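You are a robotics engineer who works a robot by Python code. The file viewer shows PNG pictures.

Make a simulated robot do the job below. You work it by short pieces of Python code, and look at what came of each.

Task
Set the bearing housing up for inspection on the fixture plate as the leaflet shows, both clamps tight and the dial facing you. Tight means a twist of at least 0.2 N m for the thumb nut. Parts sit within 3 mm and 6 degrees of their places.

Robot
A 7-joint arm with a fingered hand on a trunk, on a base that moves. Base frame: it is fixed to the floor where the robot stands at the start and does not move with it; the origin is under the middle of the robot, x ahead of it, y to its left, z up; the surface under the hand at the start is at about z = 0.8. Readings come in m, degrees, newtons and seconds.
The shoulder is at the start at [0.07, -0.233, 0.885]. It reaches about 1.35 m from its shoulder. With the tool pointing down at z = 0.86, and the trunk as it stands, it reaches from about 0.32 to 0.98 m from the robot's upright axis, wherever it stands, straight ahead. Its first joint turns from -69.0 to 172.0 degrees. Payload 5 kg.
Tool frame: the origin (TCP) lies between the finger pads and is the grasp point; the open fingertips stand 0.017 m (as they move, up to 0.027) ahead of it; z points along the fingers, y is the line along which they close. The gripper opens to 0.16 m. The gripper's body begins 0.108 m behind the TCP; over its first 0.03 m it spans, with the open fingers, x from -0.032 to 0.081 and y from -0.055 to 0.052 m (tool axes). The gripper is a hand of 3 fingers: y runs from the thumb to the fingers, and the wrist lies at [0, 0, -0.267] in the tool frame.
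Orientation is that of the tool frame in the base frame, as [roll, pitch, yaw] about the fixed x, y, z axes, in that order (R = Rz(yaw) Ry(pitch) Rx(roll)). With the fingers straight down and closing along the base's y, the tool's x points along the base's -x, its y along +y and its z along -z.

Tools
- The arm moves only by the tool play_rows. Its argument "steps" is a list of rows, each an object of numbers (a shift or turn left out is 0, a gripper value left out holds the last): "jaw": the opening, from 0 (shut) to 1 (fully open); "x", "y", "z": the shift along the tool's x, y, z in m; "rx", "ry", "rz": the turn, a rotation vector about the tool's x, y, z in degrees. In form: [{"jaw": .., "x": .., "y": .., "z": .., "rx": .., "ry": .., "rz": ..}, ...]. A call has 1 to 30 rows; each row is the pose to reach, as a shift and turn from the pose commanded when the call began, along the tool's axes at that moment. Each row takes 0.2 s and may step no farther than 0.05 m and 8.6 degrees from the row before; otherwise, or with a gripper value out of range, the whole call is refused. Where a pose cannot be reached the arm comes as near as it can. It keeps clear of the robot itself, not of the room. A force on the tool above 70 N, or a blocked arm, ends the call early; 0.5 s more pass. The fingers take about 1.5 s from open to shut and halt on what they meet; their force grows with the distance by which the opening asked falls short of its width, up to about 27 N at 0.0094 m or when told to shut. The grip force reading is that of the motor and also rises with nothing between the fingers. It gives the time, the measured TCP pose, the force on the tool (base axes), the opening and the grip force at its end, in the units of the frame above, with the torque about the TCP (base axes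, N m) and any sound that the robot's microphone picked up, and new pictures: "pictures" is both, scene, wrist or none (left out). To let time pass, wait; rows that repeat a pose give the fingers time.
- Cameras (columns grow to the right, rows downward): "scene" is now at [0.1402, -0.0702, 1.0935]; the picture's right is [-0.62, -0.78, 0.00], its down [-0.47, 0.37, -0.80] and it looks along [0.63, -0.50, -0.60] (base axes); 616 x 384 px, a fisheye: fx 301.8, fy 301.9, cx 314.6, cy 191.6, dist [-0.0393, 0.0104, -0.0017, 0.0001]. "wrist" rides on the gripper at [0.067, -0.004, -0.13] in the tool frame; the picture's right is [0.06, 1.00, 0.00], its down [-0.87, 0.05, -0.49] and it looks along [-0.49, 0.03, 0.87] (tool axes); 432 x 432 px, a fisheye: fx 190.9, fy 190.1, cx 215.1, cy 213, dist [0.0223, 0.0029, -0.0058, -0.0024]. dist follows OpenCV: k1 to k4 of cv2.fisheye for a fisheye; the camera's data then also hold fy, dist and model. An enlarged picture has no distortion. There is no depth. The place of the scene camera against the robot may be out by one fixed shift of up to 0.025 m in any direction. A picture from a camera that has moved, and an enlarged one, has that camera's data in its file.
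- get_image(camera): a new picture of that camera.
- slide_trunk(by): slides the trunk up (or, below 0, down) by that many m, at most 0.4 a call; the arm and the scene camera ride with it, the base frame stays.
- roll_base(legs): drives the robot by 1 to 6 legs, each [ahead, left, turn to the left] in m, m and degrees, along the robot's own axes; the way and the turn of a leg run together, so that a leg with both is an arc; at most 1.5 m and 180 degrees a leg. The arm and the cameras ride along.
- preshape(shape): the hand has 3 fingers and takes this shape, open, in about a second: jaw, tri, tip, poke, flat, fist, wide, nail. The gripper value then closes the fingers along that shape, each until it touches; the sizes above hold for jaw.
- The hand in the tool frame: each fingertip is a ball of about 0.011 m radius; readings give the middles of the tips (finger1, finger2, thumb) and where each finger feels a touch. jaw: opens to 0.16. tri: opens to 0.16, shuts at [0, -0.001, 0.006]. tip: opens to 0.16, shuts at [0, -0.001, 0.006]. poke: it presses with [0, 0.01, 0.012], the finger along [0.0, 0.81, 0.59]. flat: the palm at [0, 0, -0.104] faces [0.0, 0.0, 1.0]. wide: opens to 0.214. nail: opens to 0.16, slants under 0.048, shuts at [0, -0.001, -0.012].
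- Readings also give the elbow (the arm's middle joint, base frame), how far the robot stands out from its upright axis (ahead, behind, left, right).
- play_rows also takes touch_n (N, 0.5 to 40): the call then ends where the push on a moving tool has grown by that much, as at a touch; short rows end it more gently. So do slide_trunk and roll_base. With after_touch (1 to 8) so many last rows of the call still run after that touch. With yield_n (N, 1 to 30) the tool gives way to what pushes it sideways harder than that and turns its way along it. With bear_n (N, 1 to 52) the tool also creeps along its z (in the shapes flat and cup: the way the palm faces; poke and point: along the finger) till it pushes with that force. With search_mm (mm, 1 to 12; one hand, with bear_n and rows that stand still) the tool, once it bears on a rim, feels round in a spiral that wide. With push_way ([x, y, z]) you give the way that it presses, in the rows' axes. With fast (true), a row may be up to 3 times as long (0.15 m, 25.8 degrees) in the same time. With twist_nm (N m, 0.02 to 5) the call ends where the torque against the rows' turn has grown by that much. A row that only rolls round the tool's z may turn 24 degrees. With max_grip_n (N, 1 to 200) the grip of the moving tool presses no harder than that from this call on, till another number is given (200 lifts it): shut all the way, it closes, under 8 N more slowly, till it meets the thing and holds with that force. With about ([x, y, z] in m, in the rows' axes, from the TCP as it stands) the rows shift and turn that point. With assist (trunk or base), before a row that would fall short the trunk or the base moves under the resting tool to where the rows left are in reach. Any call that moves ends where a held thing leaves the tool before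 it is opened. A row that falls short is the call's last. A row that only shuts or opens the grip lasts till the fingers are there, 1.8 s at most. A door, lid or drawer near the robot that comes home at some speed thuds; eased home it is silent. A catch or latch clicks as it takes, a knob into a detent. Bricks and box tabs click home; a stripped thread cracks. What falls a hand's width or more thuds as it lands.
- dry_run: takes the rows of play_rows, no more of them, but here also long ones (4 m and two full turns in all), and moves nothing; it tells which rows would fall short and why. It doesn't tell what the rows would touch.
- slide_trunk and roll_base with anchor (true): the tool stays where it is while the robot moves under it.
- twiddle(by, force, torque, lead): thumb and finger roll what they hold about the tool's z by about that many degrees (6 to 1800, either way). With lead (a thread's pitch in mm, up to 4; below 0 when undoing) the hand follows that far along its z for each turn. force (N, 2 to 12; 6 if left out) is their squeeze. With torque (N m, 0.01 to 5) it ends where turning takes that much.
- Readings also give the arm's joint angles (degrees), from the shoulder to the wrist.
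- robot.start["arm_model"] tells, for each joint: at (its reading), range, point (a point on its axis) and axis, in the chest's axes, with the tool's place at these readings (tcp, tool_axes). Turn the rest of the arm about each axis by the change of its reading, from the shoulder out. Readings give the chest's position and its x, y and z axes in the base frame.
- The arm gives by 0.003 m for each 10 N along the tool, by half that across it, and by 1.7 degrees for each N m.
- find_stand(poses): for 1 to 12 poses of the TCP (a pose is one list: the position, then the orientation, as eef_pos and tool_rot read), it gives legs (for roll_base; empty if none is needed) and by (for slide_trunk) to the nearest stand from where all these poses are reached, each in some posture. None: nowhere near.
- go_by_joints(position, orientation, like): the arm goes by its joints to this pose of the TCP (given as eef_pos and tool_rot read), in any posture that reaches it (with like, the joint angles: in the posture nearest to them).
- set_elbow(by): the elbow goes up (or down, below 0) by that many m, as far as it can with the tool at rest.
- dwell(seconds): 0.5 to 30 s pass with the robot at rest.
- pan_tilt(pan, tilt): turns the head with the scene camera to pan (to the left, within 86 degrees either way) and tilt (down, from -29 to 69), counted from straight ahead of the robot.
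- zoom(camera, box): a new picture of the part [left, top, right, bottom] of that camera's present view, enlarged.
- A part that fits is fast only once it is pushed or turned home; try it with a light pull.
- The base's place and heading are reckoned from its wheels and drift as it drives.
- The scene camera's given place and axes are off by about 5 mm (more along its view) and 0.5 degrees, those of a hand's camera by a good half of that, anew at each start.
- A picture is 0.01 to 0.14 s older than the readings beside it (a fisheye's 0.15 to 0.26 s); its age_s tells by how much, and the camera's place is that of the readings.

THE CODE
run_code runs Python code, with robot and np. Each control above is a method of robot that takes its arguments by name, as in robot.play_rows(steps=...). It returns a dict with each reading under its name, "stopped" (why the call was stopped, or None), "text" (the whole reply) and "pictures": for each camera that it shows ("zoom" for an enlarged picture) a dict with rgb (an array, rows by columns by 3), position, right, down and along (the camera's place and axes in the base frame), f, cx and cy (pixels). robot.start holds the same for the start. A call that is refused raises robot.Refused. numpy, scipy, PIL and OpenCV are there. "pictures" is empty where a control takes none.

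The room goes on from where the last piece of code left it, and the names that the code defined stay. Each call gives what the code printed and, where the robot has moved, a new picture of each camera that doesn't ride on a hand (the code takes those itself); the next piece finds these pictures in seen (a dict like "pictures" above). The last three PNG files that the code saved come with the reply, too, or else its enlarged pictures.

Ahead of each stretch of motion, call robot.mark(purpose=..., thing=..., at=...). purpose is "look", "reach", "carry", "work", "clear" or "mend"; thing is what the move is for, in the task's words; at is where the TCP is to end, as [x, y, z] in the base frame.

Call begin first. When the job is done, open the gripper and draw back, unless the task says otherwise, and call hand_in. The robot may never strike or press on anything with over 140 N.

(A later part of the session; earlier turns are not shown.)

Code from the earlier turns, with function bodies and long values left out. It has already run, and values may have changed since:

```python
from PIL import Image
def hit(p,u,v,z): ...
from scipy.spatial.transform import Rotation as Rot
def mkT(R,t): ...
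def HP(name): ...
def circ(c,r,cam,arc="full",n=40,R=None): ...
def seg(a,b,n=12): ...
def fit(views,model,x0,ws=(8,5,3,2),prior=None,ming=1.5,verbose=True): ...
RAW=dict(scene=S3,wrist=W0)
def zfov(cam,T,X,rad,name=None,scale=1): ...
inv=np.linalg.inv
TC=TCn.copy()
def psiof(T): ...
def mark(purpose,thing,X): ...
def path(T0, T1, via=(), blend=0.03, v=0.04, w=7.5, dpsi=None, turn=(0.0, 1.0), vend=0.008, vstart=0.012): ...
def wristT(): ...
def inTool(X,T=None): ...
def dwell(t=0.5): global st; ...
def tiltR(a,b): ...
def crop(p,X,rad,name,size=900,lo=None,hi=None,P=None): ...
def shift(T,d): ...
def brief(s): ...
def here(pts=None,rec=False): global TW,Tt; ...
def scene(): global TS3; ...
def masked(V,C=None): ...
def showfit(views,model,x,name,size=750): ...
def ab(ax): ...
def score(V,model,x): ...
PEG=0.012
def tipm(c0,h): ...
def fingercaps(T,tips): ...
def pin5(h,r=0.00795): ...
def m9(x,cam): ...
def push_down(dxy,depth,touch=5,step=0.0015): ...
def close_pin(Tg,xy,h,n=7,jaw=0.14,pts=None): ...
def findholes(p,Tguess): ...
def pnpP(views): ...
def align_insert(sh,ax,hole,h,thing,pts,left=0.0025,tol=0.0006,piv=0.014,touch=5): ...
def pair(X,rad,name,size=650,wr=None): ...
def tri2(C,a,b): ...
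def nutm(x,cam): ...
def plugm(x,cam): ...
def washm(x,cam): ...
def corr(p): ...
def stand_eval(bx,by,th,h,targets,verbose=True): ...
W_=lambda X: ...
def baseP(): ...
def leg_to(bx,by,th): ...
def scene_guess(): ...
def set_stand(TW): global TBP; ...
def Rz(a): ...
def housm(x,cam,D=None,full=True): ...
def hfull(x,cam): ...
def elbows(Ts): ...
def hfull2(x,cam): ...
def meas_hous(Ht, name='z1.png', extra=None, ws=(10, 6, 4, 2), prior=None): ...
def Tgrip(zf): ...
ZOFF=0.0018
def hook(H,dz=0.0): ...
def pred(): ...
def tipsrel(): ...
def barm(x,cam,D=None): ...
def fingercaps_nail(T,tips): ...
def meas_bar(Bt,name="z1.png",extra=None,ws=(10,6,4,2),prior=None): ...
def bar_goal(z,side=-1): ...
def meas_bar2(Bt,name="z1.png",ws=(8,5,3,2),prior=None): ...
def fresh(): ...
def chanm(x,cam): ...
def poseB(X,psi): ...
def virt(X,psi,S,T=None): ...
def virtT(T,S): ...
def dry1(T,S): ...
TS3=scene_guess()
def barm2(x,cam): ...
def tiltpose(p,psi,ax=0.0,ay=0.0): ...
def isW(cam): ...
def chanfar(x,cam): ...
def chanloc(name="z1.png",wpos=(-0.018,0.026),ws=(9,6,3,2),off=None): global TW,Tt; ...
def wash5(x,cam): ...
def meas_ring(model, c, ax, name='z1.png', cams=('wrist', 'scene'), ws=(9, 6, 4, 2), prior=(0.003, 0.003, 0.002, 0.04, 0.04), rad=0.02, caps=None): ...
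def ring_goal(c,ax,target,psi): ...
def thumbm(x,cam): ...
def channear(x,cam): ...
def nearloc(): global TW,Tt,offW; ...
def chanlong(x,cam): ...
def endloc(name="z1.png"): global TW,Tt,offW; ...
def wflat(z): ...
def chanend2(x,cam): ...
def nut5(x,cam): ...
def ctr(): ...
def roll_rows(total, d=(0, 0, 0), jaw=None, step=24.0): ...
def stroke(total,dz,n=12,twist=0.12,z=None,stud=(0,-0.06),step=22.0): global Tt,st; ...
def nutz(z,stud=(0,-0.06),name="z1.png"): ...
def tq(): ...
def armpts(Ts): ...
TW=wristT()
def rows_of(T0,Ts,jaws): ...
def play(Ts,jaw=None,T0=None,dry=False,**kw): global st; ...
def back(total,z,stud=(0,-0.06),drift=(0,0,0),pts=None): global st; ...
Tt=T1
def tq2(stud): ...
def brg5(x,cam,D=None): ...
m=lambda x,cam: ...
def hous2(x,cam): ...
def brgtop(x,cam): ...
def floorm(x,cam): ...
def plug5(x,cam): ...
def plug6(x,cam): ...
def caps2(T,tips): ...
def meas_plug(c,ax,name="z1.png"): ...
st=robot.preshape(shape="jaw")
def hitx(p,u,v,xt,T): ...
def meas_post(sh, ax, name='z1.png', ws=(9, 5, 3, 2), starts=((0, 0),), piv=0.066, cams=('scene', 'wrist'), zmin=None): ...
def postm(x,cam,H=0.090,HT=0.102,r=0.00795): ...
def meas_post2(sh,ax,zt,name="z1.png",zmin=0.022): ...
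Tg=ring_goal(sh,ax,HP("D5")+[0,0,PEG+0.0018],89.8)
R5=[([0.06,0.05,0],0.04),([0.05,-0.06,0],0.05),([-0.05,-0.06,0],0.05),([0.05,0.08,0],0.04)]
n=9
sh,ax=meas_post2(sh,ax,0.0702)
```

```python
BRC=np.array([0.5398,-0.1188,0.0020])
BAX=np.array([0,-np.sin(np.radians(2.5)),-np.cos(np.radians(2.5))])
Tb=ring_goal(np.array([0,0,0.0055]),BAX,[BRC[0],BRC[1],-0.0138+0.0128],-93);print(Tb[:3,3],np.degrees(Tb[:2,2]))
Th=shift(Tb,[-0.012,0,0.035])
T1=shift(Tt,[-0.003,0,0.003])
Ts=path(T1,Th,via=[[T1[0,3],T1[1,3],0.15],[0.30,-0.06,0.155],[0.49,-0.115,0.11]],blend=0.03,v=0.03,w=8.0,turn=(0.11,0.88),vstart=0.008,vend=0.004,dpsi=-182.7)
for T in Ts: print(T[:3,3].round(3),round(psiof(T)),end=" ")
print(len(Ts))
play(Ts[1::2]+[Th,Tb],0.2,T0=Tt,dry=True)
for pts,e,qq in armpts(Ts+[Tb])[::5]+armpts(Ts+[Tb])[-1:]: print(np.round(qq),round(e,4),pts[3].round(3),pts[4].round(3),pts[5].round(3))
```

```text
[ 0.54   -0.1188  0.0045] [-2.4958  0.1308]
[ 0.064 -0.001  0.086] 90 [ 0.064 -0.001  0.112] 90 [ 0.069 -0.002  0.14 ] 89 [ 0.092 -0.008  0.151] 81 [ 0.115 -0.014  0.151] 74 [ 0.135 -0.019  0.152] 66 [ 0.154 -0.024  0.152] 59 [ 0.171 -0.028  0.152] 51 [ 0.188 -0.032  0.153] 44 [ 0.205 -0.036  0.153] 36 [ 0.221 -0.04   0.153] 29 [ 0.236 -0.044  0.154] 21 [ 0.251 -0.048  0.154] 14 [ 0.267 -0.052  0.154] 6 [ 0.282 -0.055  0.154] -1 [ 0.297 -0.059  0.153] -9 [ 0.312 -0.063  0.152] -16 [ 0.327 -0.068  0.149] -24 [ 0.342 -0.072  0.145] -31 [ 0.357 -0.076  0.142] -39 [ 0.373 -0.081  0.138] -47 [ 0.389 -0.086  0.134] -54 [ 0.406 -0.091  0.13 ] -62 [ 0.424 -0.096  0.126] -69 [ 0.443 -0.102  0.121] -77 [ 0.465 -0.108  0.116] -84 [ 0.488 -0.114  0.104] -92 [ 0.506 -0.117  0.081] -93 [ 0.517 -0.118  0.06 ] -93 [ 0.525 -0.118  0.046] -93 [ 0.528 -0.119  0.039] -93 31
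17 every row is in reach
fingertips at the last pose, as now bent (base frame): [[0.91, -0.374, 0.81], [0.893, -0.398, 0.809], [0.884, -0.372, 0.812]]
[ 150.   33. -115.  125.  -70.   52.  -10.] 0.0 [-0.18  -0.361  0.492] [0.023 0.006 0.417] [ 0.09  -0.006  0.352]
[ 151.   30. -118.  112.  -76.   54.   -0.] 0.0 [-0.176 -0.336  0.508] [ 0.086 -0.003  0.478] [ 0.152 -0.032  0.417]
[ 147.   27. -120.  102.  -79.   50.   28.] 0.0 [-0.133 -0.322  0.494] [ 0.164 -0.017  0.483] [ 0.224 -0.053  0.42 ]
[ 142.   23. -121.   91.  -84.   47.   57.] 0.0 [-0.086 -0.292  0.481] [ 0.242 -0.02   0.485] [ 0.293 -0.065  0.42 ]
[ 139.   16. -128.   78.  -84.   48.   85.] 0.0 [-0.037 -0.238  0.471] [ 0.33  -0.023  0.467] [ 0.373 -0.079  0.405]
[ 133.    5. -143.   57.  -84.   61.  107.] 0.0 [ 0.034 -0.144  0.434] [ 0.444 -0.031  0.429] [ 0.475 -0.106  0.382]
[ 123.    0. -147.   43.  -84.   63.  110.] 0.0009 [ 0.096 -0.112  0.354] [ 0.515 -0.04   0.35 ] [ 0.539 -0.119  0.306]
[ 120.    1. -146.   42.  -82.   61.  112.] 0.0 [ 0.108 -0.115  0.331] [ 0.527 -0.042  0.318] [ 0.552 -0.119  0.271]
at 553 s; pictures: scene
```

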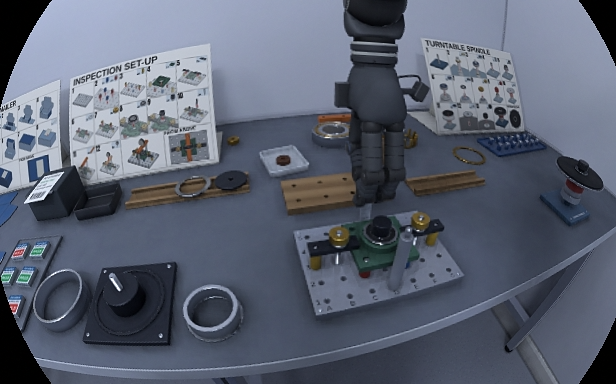

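```python
BAX=np.array([0,np.sin(np.radians(3.0)),-np.cos(np.radians(3.0))])
Tb=ring_goal(np.array([0,0,0.0055]),BAX,[BRC[0],BRC[1],-0.0138+0.0128],-93);print(Tb[:3,3],np.degrees(Tb[:2,2]))
Th=shift(Tb,[-0.014,0,0.032])
Ts=path(T1,Th,via=[[T1[0,3],T1[1,3],0.15],[0.30,-0.06,0.155],[0.49,-0.115,0.11]],blend=0.03,v=0.03,w=8.0,turn=(0.11,0.88),vstart=0.008,vend=0.004,dpsi=-182.7)
for pts,e,qq in armpts(Ts+[Tb])[-1:]: print(np.round(qq),round(e,4),pts[3].round(3),pts[4].round(3),pts[5].round(3))
mark("clear","post",Tt[:3,3]+[0,0,0.07])
play([Tt,T1]+Ts[:3],[0.13,0.15,0.17,0.2,0.2],T0=Tt)
mark("reach","bridge",Tb[:3,3])
play(Ts[3:],0.21,T0=Ts[2]);dwell();fresh();print(st["fingertips"])
TW=wristT();Tt=TW@inv(TC);scene()
Image.fromarray(RAW["wrist"]["rgb"]).resize((864,864)).save("z2.png")
V,C=pair(BRC,0.10,"z1.png",750)
```

```text
[ 0.5395 -0.1188  0.0045] [ 2.9945 -0.1569]
[ 122.    9. -132.   53.  -79.   44.  122.] 0.0 [ 0.084 -0.184  0.348] [ 0.491 -0.06   0.336] [ 0.526 -0.118  0.271]
t 555.2 P [ 0.0695 -0.0015  0.1406] psi 88.9 tilt [-5.39  1.  ] F [-0.9  0.6 -0.6] M [ 0.03 -0.01 -0.04] w 0.0317 grip 0.1 q [ 154   31 -116  120  -73   57  -15] STOP: None
t 561.2 P [ 0.5268 -0.1168  0.0367] psi -92.7 tilt [ 2.81 -0.51] F [ 0.5 -0.4  0.3] M [-0.02 -0.03 -0.01] w 0.033 grip 0.1 q [ 128    8 -138   58  -73   51  126] STOP: None
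t 561.7 P [ 0.527  -0.1164  0.0363] psi -92.7 tilt [ 2.81 -0.5 ] F [-0.2  0.1  0.4] M [-0.05 -0.01 -0.01] w 0.033 grip 0.1 q [ 128    8 -138   58  -73   51  126] STOP: None
[[0.0151, 0.0275, 0.0069], [-0.0149, 0.0269, 0.008], [0.0005, -0.0285, 0.0051]]
scene located: rms mm 0.046 n 17
at 562 s; pictures: scene, z2.png, z1.png
```

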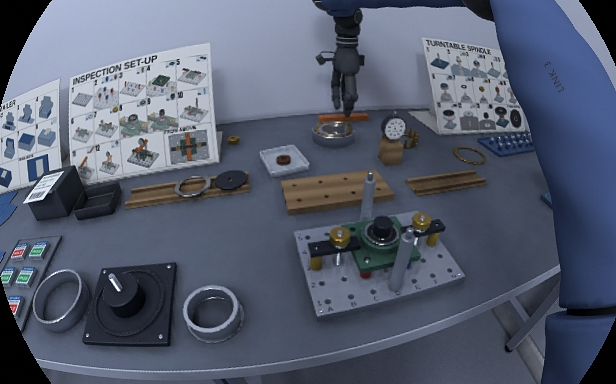

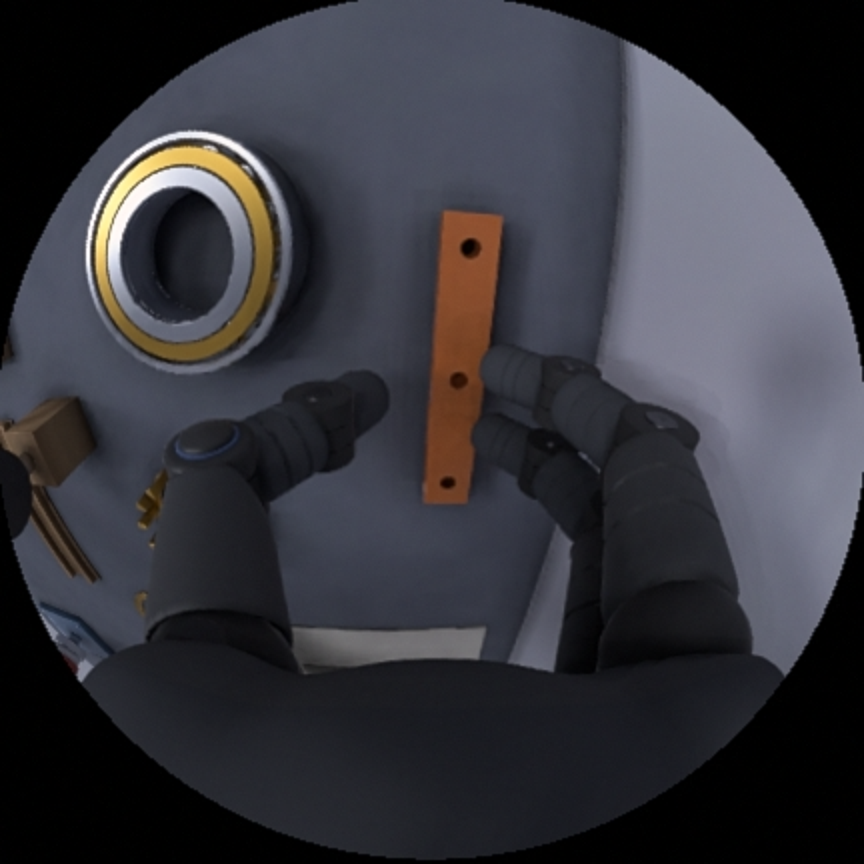

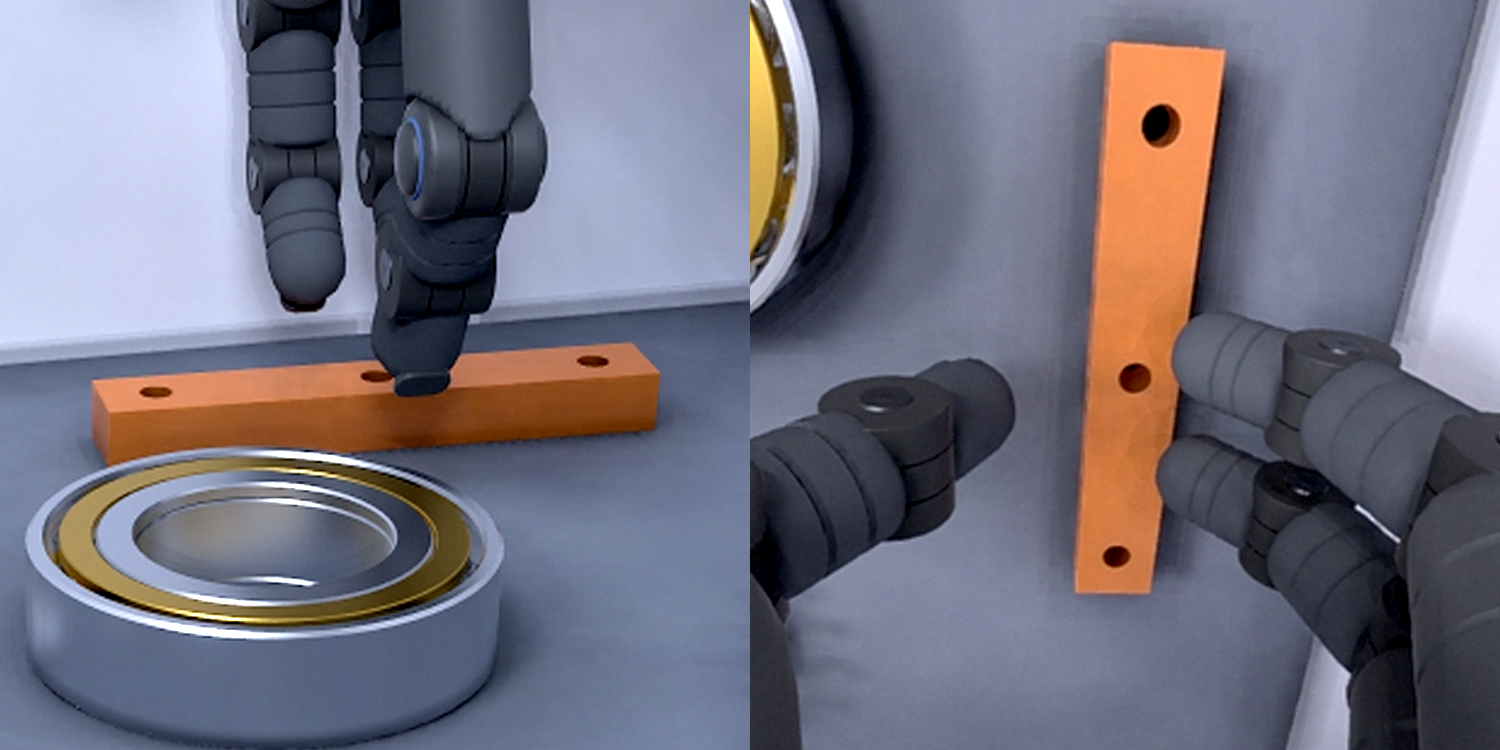

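```python
BD=dict(L=0.075,W=0.012,H=0.016,rh=0.0042,rm=0.0042)
def brm(x,cam,D=None):
    # x: top-face centre, yaw of the long axis, two tilts
    D=D or BD;R=tiltR(x[4],x[5])@Rz(x[3]);c=np.array(x[:3]);W_=lambda v:c+R@np.array(v,float);L,W,H=D["L"],D["W"],D["H"];cl=R.T@(cam-c);out=[]
    for s in (1,-1):
        out+=[seg(W_([-L,s*W,0]),W_([L,s*W,0]),n=50),seg(W_([s*L,-W,0]),W_([s*L,W,0]),n=14),circ(W_([s*0.06,0,0]),D["rh"],cam,"full",n=30,R=R)]
    out.append(circ(W_([0,0,0]),D["rm"],cam,"full",n=30,R=R))
    return out
def capsB(T,tips): return [(a,b,r+0.002) for a,b,r in fingercaps(T,tips)[:6]]
Vw=masked([zfov("wrist",TW,BRC+[0,0.045,0],0.05),zfov("wrist",TW,BRC+[0,-0.04,0],0.05)],capsB(Tt,st["fingertips"]))
x=fit(Vw,brm,np.r_[BRC,np.radians(87),0,0],ws=(30,20,10,5,3,2),prior=(0.01,0.01,0.01,0.1,0.01,0.01))
m=lambda y,cam:brm(y[:6],cam,dict(L=y[6],W=y[7],H=0.016,rh=y[8],rm=y[9]))
y=fit(Vw,m,np.r_[x,0.075,0.012,0.0042,0.0042],ws=(4,3,2),prior=(0.01,0.01,0.01,0.1,0.01,0.01,.01,.01,.01,.01))
showfit(Vw,m,y,"z1.png",750)
print("in tool",inTool(y[:3]),np.degrees(y[3:6]))
Vs=[zfov("scene",TS3,BRC,0.10)]
q=zfov("wrist",TW,[0.612,-0.08,-0.01],0.07);Cq=crop(q,[0.612,-0.08,-0.01],0.07,"z2.png",800)
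```

```text
fit inl 0.54 med 0.16 [ 0.5419 -0.1186  0.0027  1.5259  0.0012 -0.0033]
  fit inl 0.53 med 0.10 [ 0.5419 -0.1186  0.0027  1.5258  0.0071 -0.0034  0.075   0.012   0.0042  0.0043]
in tool [-0.0012  0.0133  0.0343] [87.4222  0.4062 -0.1922]
at 562 s; pictures: z1.png, z2.png
```

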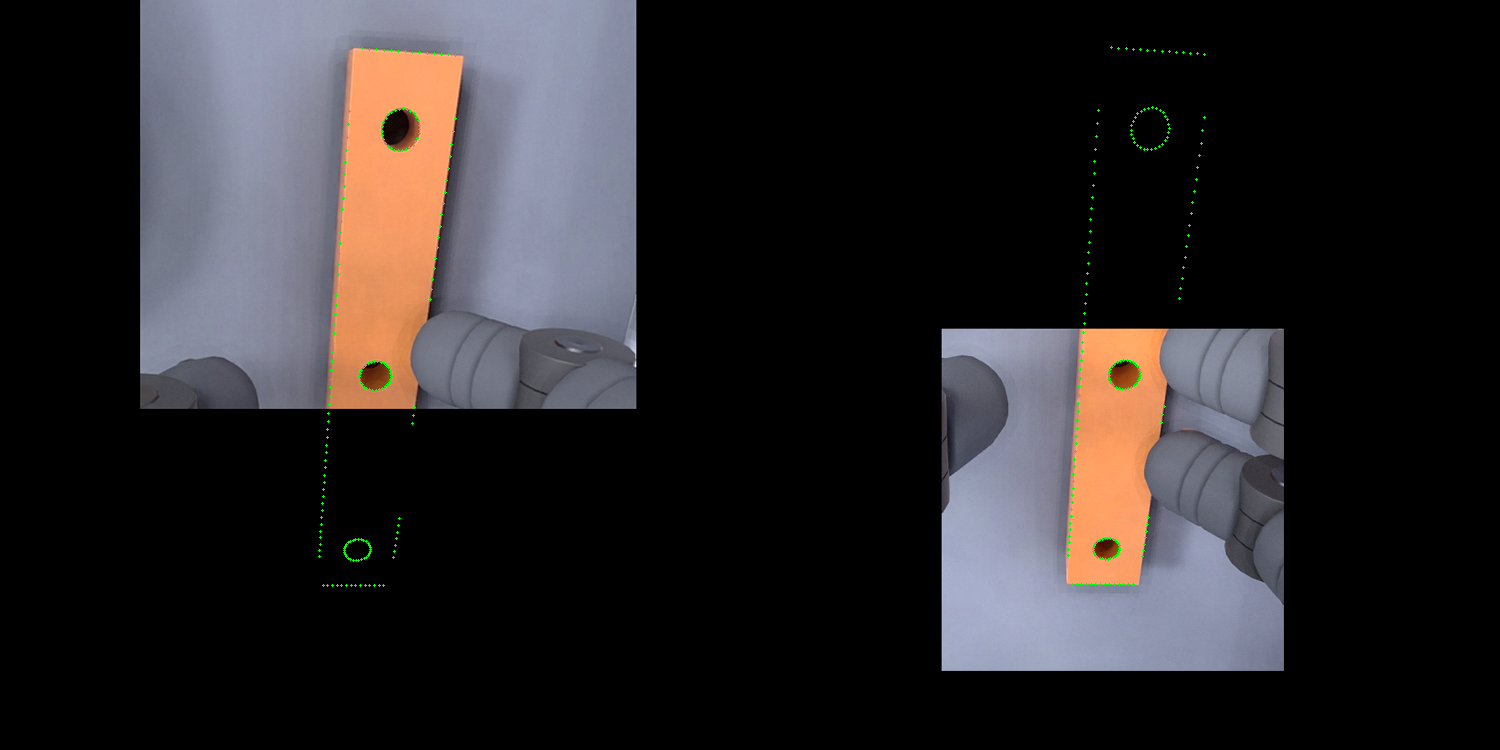

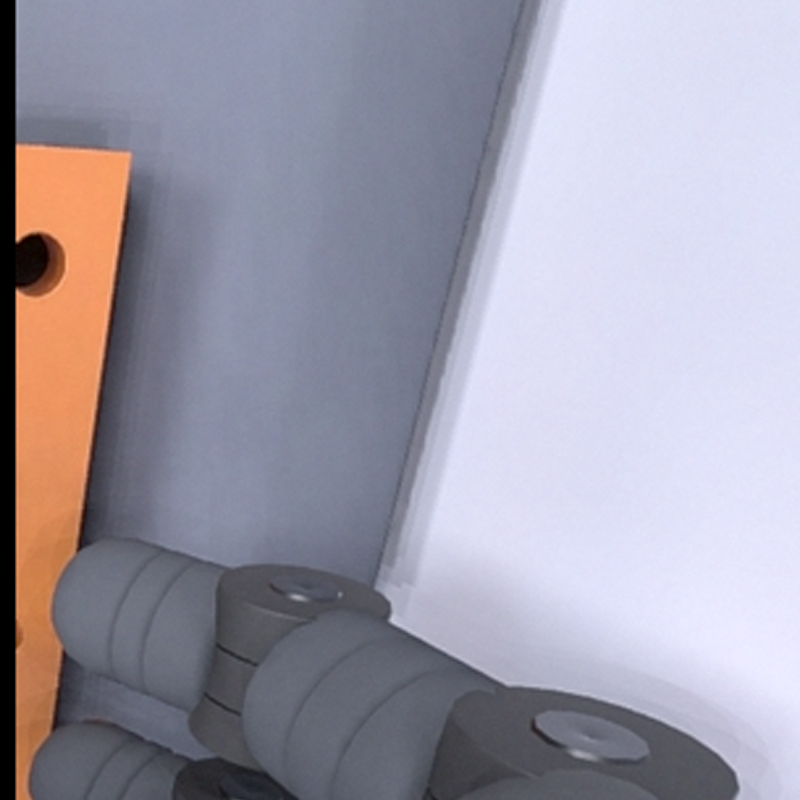

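```python
zt=y[2]-0.016
print([hit(Cq,u,v,zt).round(4) for u,v in [(523,0),(450,295),(377,585)]])
B=mkT(tiltR(y[4],y[5])@Rz(y[3]),y[:3])
# tool goal relative to the bridge: ball centres 3.3 mm under its top, 1.5 mm toward the robot
Tg=ring_goal(np.array([0,-0.0003,0.0062]),BAX,B[:3,3]+[-0.001,0,-0.0033],np.degrees(y[3])-180)
print(Tg[:3,3],Tg[:3,3]-Tt[:3,3],np.degrees(Tg[:2,2]))
for t in st["fingertips"]: print("ball",(Tg@np.r_[t,1])[:3]-[y[0],y[1],zt])
for xx in (-0.028,0.028): print("knuckle X",(Tg@np.r_[xx,0.057,-0.053,1])[0]+0.0135,"palm",(Tg@np.r_[xx,0.057,-0.11,1])[0])
```

```text
[array([ 0.6173, -0.0236, -0.0133]), array([ 0.6178, -0.0634, -0.0133]), array([ 0.6182, -0.115 , -0.0133])]
[ 0.5409 -0.1186  0.0056] [ 0.0138 -0.0021 -0.0307] [ 2.9956 -0.1349]
ball [0.0274 0.0138 0.0135]
ball [ 0.0256 -0.0161  0.0123]
ball [-0.0292  0.0018  0.0123]
knuckle X 0.607184528747183 palm 0.5907043979328762
knuckle X 0.6097031623254352 palm 0.5932230315111284
at 562 s; pictures: none, as the robot has not moved
```

```python
Tg1=shift(Tg,[0,0,0.0012])
Ts=path(Tt,Tg1,via=[[Tg[0,3],Tg[1,3],0.024]],blend=0.008,v=0.008,vstart=0.006,vend=0.002)
for T in Ts: print(T[:3,3].round(4),end=" ")
play(Ts,0.21,T0=Tt,touch_n=3);dwell();fresh();print(st["fingertips"])
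TW=wristT();Tt=TW@inv(TC)
def meas_br(Bt,name="z1.png",ws=(10,6,4,2),prior=(0.005,0.005,0.005,0.1,0.1,0.1),extra=None):
    B=Tt@Bt;a_=ab(B[:3,2]);yaw=Rot.from_matrix(tiltR(*a_).T@B[:3,:3]).as_rotvec()[2]
    e=(Tt@np.r_[0.045,0,Bt[2,3],1])[:3];f_=(Tt@np.r_[-0.035,0,Bt[2,3],1])[:3]
    V=masked([zfov("wrist",TW,e,0.05),zfov("wrist",TW,f_,0.05)]+(extra or []),capsB(Tt,st["fingertips"]))
    x=fit(V,brm,np.r_[B[:3,3],yaw,a_],ws=ws,prior=prior);showfit(V,brm,x,name,650)
    B=mkT(tiltR(x[4],x[5])@Rz(x[3]),x[:3]);Bt=inv(Tt)@B
    print("bridge in P",x[:3],"yaw %.2f"%np.degrees(x[3]),"tilt",np.degrees(x[4:6]).round(2),"in tool",Bt[:3,3],"up",Bt[:3,2],"long",Bt[:3,0]);return Bt
Bt=meas_br(inv(Tt)@B)
for t in st["fingertips"]: print("ball in bridge",(inv(Bt)@np.r_[t,1])[:3])
```

```text
[ 0.5324 -0.1173  0.0315] [ 0.5376 -0.1181  0.0263] [ 0.5405 -0.1185  0.0195] [ 0.5409 -0.1186  0.0121] [ 0.5409 -0.1186  0.0068] t 564.0 P [ 0.5388 -0.1177  0.0084] psi -92.9 tilt [ 2.87 -0.41] F [ 0.1 -0.3 -0.3] M [-0.01 -0.04  0.  ] w 0.0335 grip 0.1 q [ 125    8 -138   57  -72   49  126] STOP: stopped in row 5: the force on the tool changed by as much as was asked; the commanded pose now lies on the row's line, as far along as the tool got
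t 564.5 P [ 0.5405 -0.1193  0.008 ] psi -92.8 tilt [ 2.8  -0.48] F [-0.1  0.5  0.4] M [-0.    0.04 -0.02] w 0.0335 grip 0.0 q [ 125    8 -138   57  -72   49  126] STOP: None
    ['touch: [-, -, [0.0056, -0.0319, 0.018]]']
[[0.0151, 0.0275, 0.0069], [-0.0149, 0.0269, 0.008], [0.0005, -0.0285, 0.0051]]
  fit inl 0.62 med 0.13 [ 0.5426 -0.118   0.0022  1.524  -0.0057 -0.0028]
bridge in P [ 0.5426 -0.118   0.0022] yaw 87.32 tilt [-0.32 -0.16] in tool [0.0014 0.0017 0.006 ] up [-0.0091  0.0436 -0.999 ] long [ 1.     -0.0017 -0.0092]
ball in bridge [ 0.0136 -0.0258  0.0001]
ball in bridge [-0.0164 -0.0252 -0.0008]
ball in bridge [-0.0008  0.0302 -0.0005]
at 564 s; pictures: scene, z1.png
```

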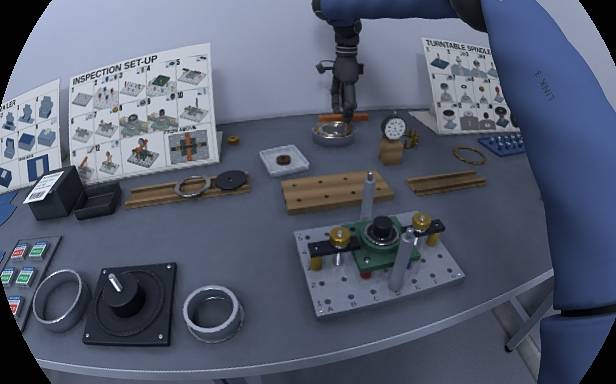

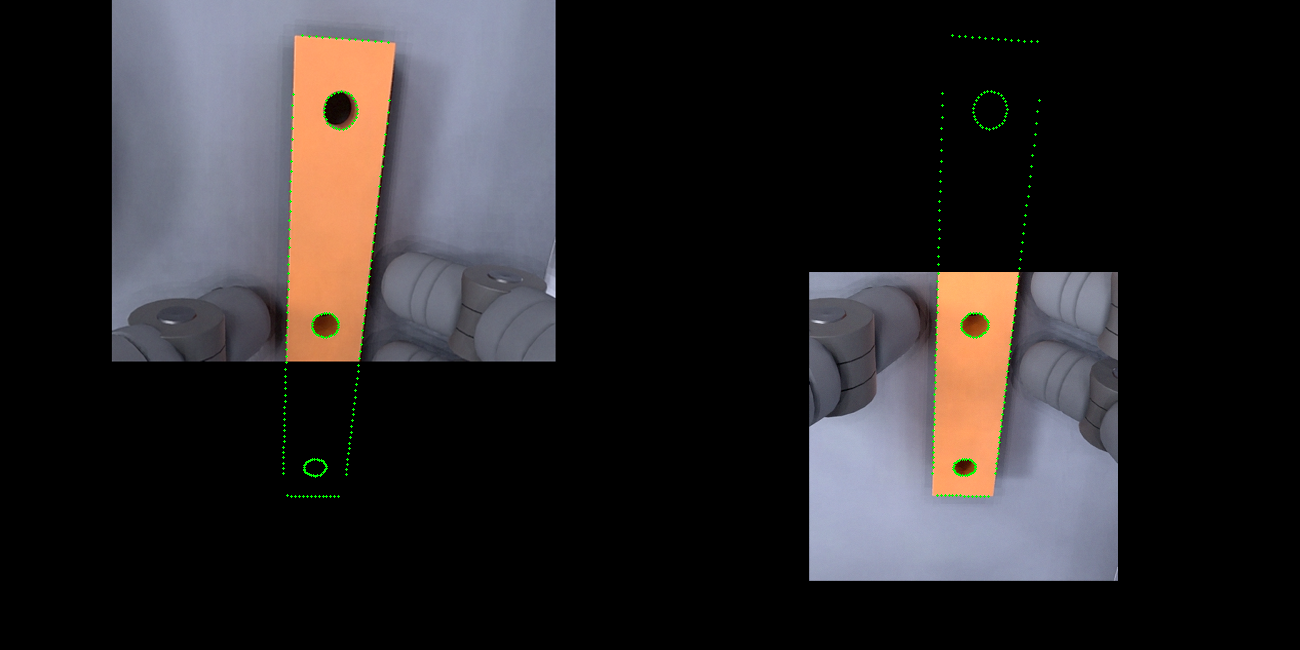

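```python
scene()
B=Tt@Bt
q=zfov("scene",TS3,BRC+[0,0.045,-0.008],0.045);Ca=crop(q,BRC+[0,0.05,-0.008],0.04,None,750)
q2=zfov("scene",TS3,BRC+[0,-0.03,-0.008],0.06);Cb=crop(q2,BRC+[0,-0.035,-0.004],0.05,None,750)
Image.fromarray(np.hstack([Ca["rgb"],Cb["rgb"]])).save("z1.png")
def brside(x,cam):
    L=brm(np.r_[x[:4],0,0],cam);R=Rz(x[3]);c=np.array(x[:3]);W_=lambda v:c+R@np.array(v,float)
    return L+[seg(W_([-0.075,0.012,-x[4]]),W_([-0.03,0.012,-x[4]]),n=30),seg(W_([0.075,-0.012,-x[4]]),W_([0.075,0.012,-x[4]]),n=14),seg(W_([0.075,0.012,0]),W_([0.075,0.012,-x[4]]),n=8),seg(W_([0.075,-0.012,0]),W_([0.075,-0.012,-x[4]]),n=8),seg(W_([-0.075,0.012,0]),W_([-0.075,0.012,-x[4]]),n=8)]
xs=fit(Vs,brside,np.r_[BRC,np.radians(87.3),0.015],ws=(6,4,2),prior=(0.003,0.003,0.003,0.005,0.01));showfit(Vs,brside,xs,"z2.png",1200)
```

```text
scene located: rms mm 0.044 n 17
  fit inl 0.94 med 0.15 [ 0.5403 -0.119   0.0015  1.5245  0.0158]
at 564 s; pictures: z1.png, z2.png
```

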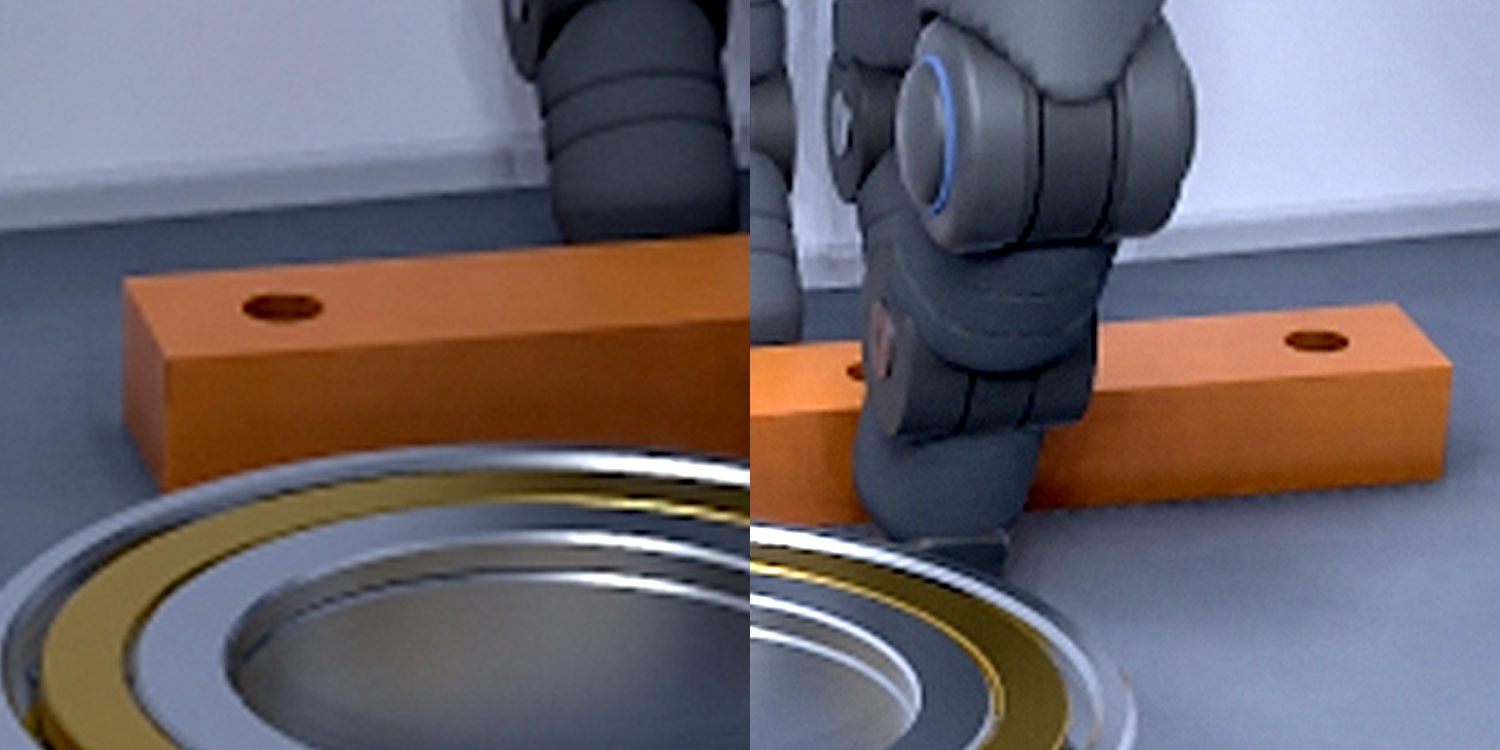

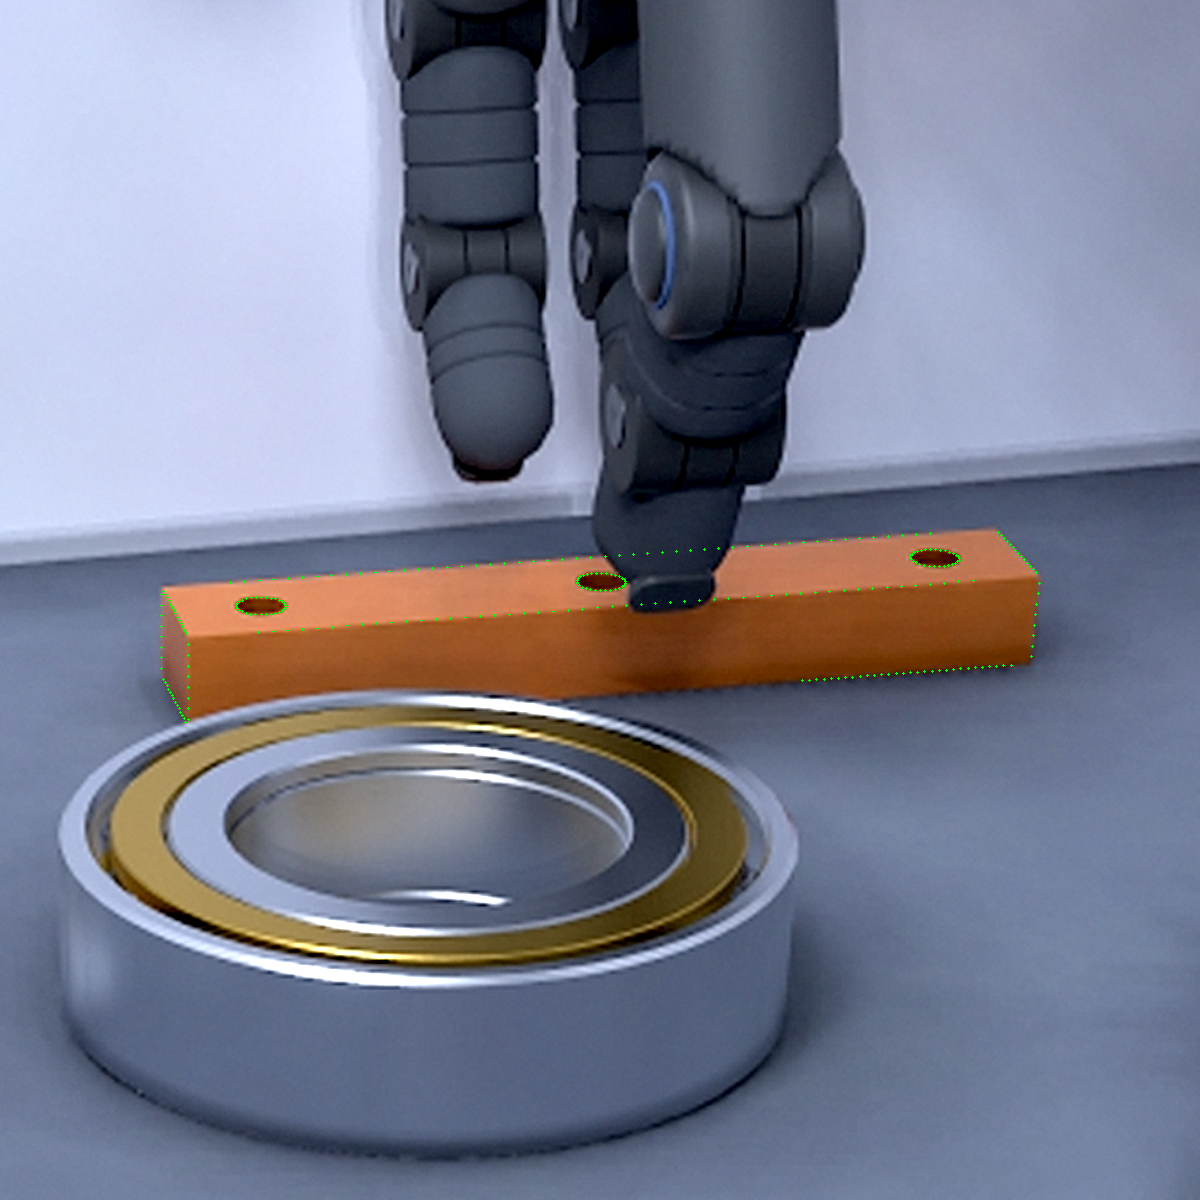

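```python
T1=shift(Tt,[0.0008,0.001,-0.0005])
play([T1,T1],[0.19,0],T0=Tt,max_grip_n=12);dwell();fresh();print(st["fingertips"])
TW=wristT();Tt=TW@inv(TC)
Bt=meas_br(inv(Tt)@B)
for t in st["fingertips"]: print("ball in bridge",(inv(Bt)@np.r_[np.array(t)+[0,0,ZOFF],1])[:3])
```

```text
t 565.8 P [ 0.5395 -0.1183  0.007 ] psi -92.8 tilt [ 2.79 -0.59] F [-0.3 -0.5  0.5] M [ 0.04 -0.03 -0.01] w 0.0259 grip 12.4 q [ 125    8 -138   57  -72   49  126] STOP: None
    ['touch: [[0.0153, 0.0116, 0.0048], [-0.015, 0.0119, 0.0056], [0.0, -0.0129, 0.0041]]']
t 566.3 P [ 0.5395 -0.1184  0.0071] psi -92.8 tilt [ 2.8  -0.58] F [-0.6 -0.   0.3] M [-0.01 -0.01 -0.02] w 0.0259 grip 12.3 q [ 125    8 -138   57  -72   49  126] STOP: None
    ['touch: [[0.0142, 0.0119, 0.0053], [-0.0147, 0.0118, 0.0051], [0.0003, -0.0115, 0.0044]]']
[[0.016, 0.0199, 0.0052], [-0.0148, 0.021, 0.0049], [0.0005, -0.0212, 0.0039]]
  fit inl 0.54 med 0.15 [ 0.541  -0.1182  0.0024  1.5244  0.0033 -0.0025]
bridge in P [ 0.541  -0.1182  0.0024] yaw 87.34 tilt [ 0.19 -0.14] in tool [0.0003 0.0012 0.0048] up [-0.01    0.0527 -0.9986] long [ 0.9999 -0.0012 -0.0101]
ball in bridge [ 0.0156 -0.0188 -0.0014]
ball in bridge [-0.0151 -0.0199 -0.0007]
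ball in bridge [ 0.0002  0.0223 -0.0021]
at 566 s; pictures: scene, z1.png
```

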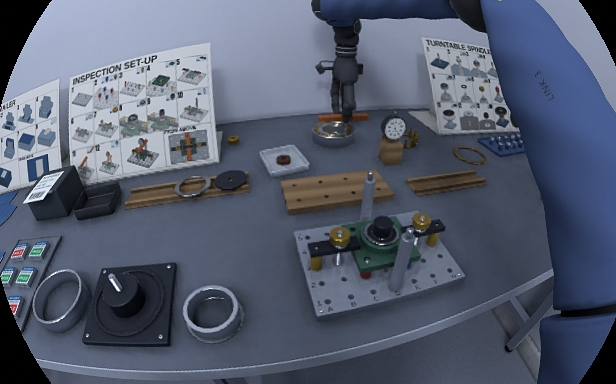

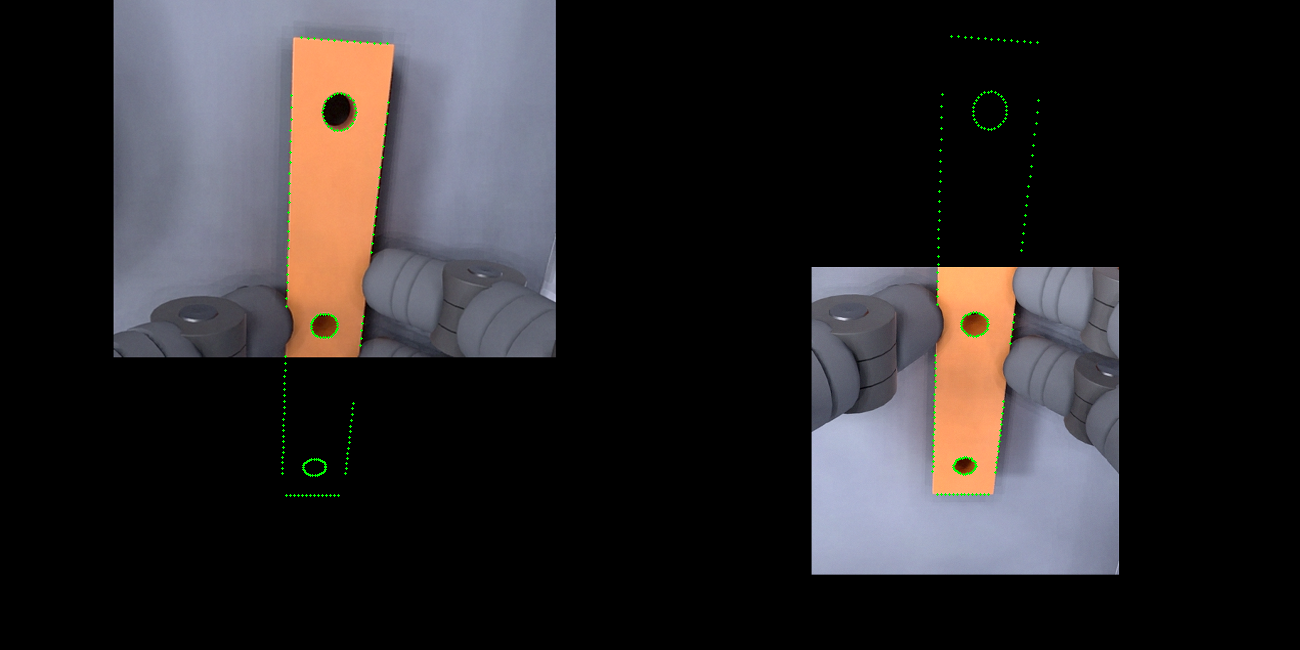

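```python
mark("carry","bridge",[0,0,0.11])
Ts=[shift(Tt,[-0.2*z,0,z]) for z in [0.0006,0.0012,0.0018,0.0026,0.0036,0.005,0.007,0.010]]
play(Ts,0,T0=Tt);dwell();fresh();print(st["fingertips"])
TW=wristT();Tt=TW@inv(TC)
Bt=meas_br(Bt)
for t in st["fingertips"]: print("ball in bridge",(inv(Bt)@np.r_[np.array(t)+[0,0,ZOFF],1])[:3])
```

```text
t 568.4 P [ 0.5392 -0.1194  0.0185] psi -92.7 tilt [ 2.98 -0.03] F [-0.4 -0.2 -2.7] M [0.05 0.01 0.02] w 0.0259 grip 12.2 q [ 126    8 -138   56  -73   50  126] STOP: None
    ['touch: [[0.0145, 0.0116, 0.0054], [-0.0147, 0.0118, 0.0051], [-0.0006, -0.0118, 0.0035]]']
t 568.9 P [ 0.5373 -0.1176  0.0192] psi -92.7 tilt [ 2.89 -0.15] F [ 0.1 -0.  -1.1] M [-0.02  0.05  0.01] w 0.0259 grip 11.9 q [ 126    8 -138   56  -73   50  126] STOP: None
    ['touch: [[0.015, 0.0123, 0.0049], [-0.0152, 0.0124, 0.0052], [-0.0004, -0.012, 0.0044]]']
[[0.016, 0.0199, 0.0052], [-0.0148, 0.021, 0.0049], [0.0005, -0.0212, 0.0039]]
  fit inl 0.54 med 0.16 [ 0.5388 -0.1174  0.0145  1.5263 -0.0001 -0.0095]
bridge in P [ 0.5388 -0.1174  0.0145] yaw 87.45 tilt [-0.01 -0.55] in tool [0.0003 0.0012 0.0047] up [-0.0098  0.0508 -0.9987] long [ 1.     -0.0015 -0.0098]
ball in bridge [ 0.0156 -0.0188 -0.0015]
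ball in bridge [-0.0152 -0.0199 -0.0008]
ball in bridge [ 0.0002  0.0223 -0.0021]
at 569 s; pictures: scene, z1.png
```

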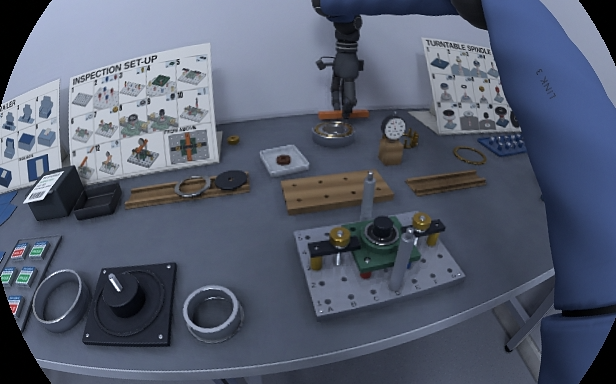

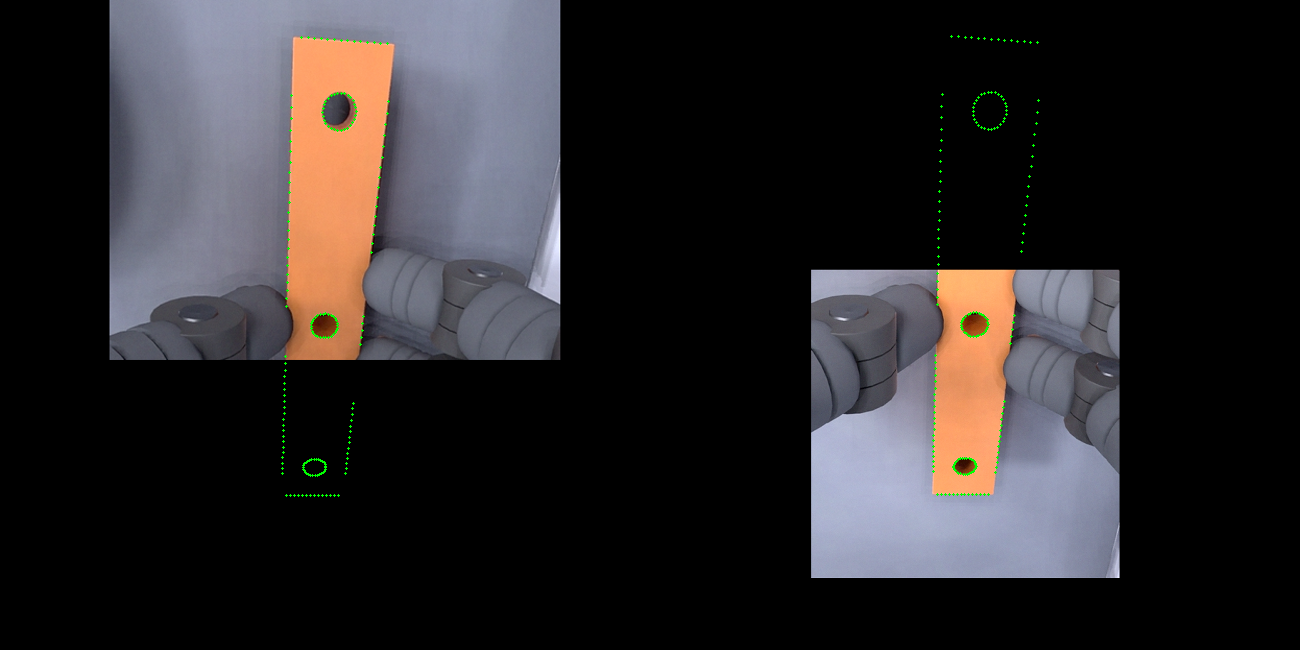

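```python
scene();PT=[]
for k,h in enumerate(("D1","D5")):
    V=[zfov("scene",TS3,HP(h)+[0,0,0.055],0.065)]
    if k: V[0]["mask"]=lambda P,uv:P[:,2]>0.035
    m=lambda y,cam:postm(np.r_[HP(h),y],cam)
    y=fit(V,m,np.array([0,0.]),ws=(5,3,2));showfit(V,m,y,"z%d.png"%(k+2),600);PT.append(HP(h)+tiltR(*y)[:,2]*0.102);print(np.degrees(y),PT[-1])
Bg=mkT(Rz(np.pi),[0,0,0.124])
Tg=Bg@inv(Bt);print(Tg[:3,3],psiof(Tg),np.degrees(Tg[:2,2]))
Ts=path(Tt,Tg,via=[[0.525,-0.117,0.07],[0.42,-0.075,0.15],[0.2,-0.01,0.155],[Tg[0,3],Tg[1,3],0.152]],blend=0.035,v=0.03,w=7,turn=(0.2,0.8),vstart=0.006,vend=0.003)
for T in Ts: print(T[:3,3].round(3),round(psiof(T)),end=" ")
play(Ts,0,T0=Tt,dry=True)
```

```text
scene located: rms mm 0.045 n 17
  fit inl 0.81 med 0.45 [0.0006 0.0018]
[0.0348 0.1013] [-0.0599  0.0002  0.102 ]
  fit inl 0.55 med 0.26 [ 0.0033 -0.0043]
[ 0.1886 -0.2468] [ 0.0603 -0.0004  0.102 ]
[ 0.0003 -0.0014  0.1287] -0.11534235506183424 [0.5639 2.9093]
[ 0.534 -0.117  0.032] -93 [ 0.528 -0.117  0.055] -93 [ 0.511 -0.111  0.079] -93 [ 0.489 -0.103  0.097] -93 [ 0.467 -0.094  0.114] -93 [ 0.444 -0.085  0.131] -88 [ 0.419 -0.076  0.145] -81 [ 0.393 -0.067  0.15 ] -75 [ 0.367 -0.059  0.151] -68 [ 0.343 -0.052  0.152] -61 [ 0.32  -0.046  0.152] -54 [ 0.298 -0.039  0.153] -47 [ 0.275 -0.032  0.153] -40 [ 0.252 -0.025  0.154] -33 [ 0.229 -0.019  0.154] -26 [ 0.203 -0.013  0.155] -19 [ 0.175 -0.009  0.155] -13 [ 0.145 -0.008  0.154] -6 [ 0.116 -0.006  0.154] -1 [ 0.086 -0.005  0.153] 0 [ 0.056 -0.004  0.153] 0 [ 0.027 -0.003  0.152] 0 [ 0.005 -0.002  0.147] 0 [ 0.    -0.001  0.134] 0 [ 0.    -0.001  0.129] 0 25 every row is in reach
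fingertips at the last pose, as now bent (base frame): [[0.523, 0.054, 0.933], [0.548, 0.038, 0.933], [0.511, 0.012, 0.933]]
at 569 s; pictures: scene, z2.png, z3.png
```

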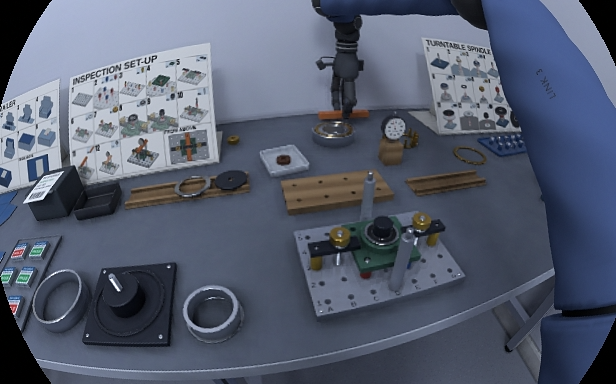

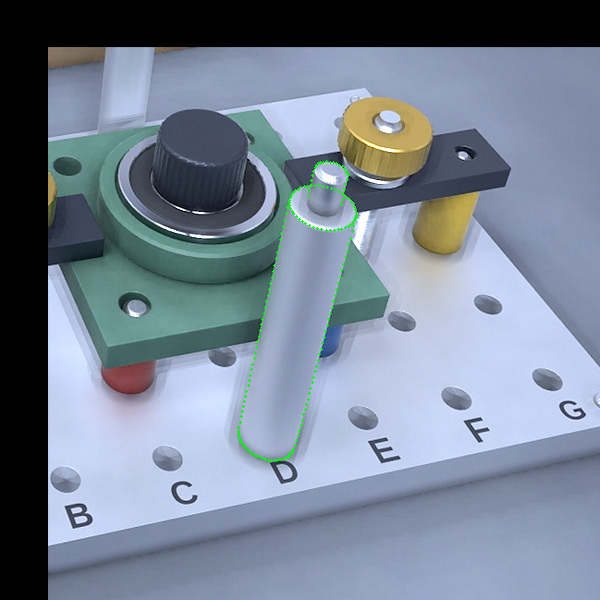

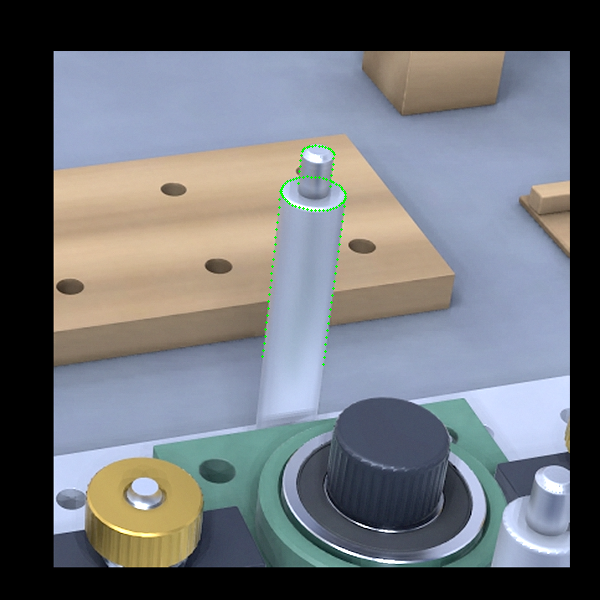

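```python
play(Ts,0,T0=Tt);dwell();fresh();print(st["fingertips"])
R6=[([-0.04,0.06,0],0.06),([-0.04,-0.06,0],0.06),([0.05,0.07,0],0.05),([0.05,-0.07,0],0.05)]
here(R6,True);scene()
Vs2=[zfov("scene",TS3,[0,0,0.115],0.09)]
Bt=meas_br(Bt,extra=Vs2)
B=Tt@Bt
for s in (1,-1): print("hole bottom",(B@np.r_[0.06*s,0,-0.016,1])[:3])
```

```text
t 574.9 P [ 0.0011 -0.0029  0.1254] psi -0.1 tilt [0.56 2.95] F [ 0.1 -0.  -2.1] M [-0.01  0.02 -0.03] w 0.0259 grip 12.2 q [ 157   39 -110  132  -67   53   87] STOP: None
    ['touch: [[0.0141, 0.0119, 0.0044], [-0.0151, 0.0123, 0.0046], [0.0001, -0.0109, 0.004]]']
t 575.4 P [ 0.0011 -0.0029  0.1254] psi -0.1 tilt [0.57 2.95] F [ 0.1 -0.3 -1.1] M [-0.03  0.01 -0.01] w 0.0259 grip 11.9 q [ 157   39 -110  132  -67   53   87] STOP: None
    ['touch: [[0.0157, 0.0125, 0.0048], [-0.0152, 0.0117, 0.0047], [-0.0003, -0.0116, 0.0037]]']
[[0.016, 0.0199, 0.0052], [-0.0148, 0.021, 0.0049], [0.0005, -0.0212, 0.0039]]
wrist located: rms mm 0.016 n 10
   tool (camera) [ 0.0003 -0.0023  0.1249] psi -0.23 tilt [0.62 3.01] minus reading mm [-0.8  0.6 -0.5]
scene located: rms mm 0.017 n 14
  fit inl 0.50 med 0.30 [-0.     -0.0008  0.1202  3.1394 -0.004   0.0176]
bridge in P [-0.     -0.0008  0.1202] yaw 179.88 tilt [-0.23  1.01] in tool [0.0004 0.0013 0.0048] up [-0.0066  0.0702 -0.9975] long [ 1.     -0.0015 -0.0067]
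hole bottom [-0.06   -0.001   0.1039]
hole bottom [ 0.06   -0.0012  0.1044]
at 575 s; pictures: scene, z1.png
```

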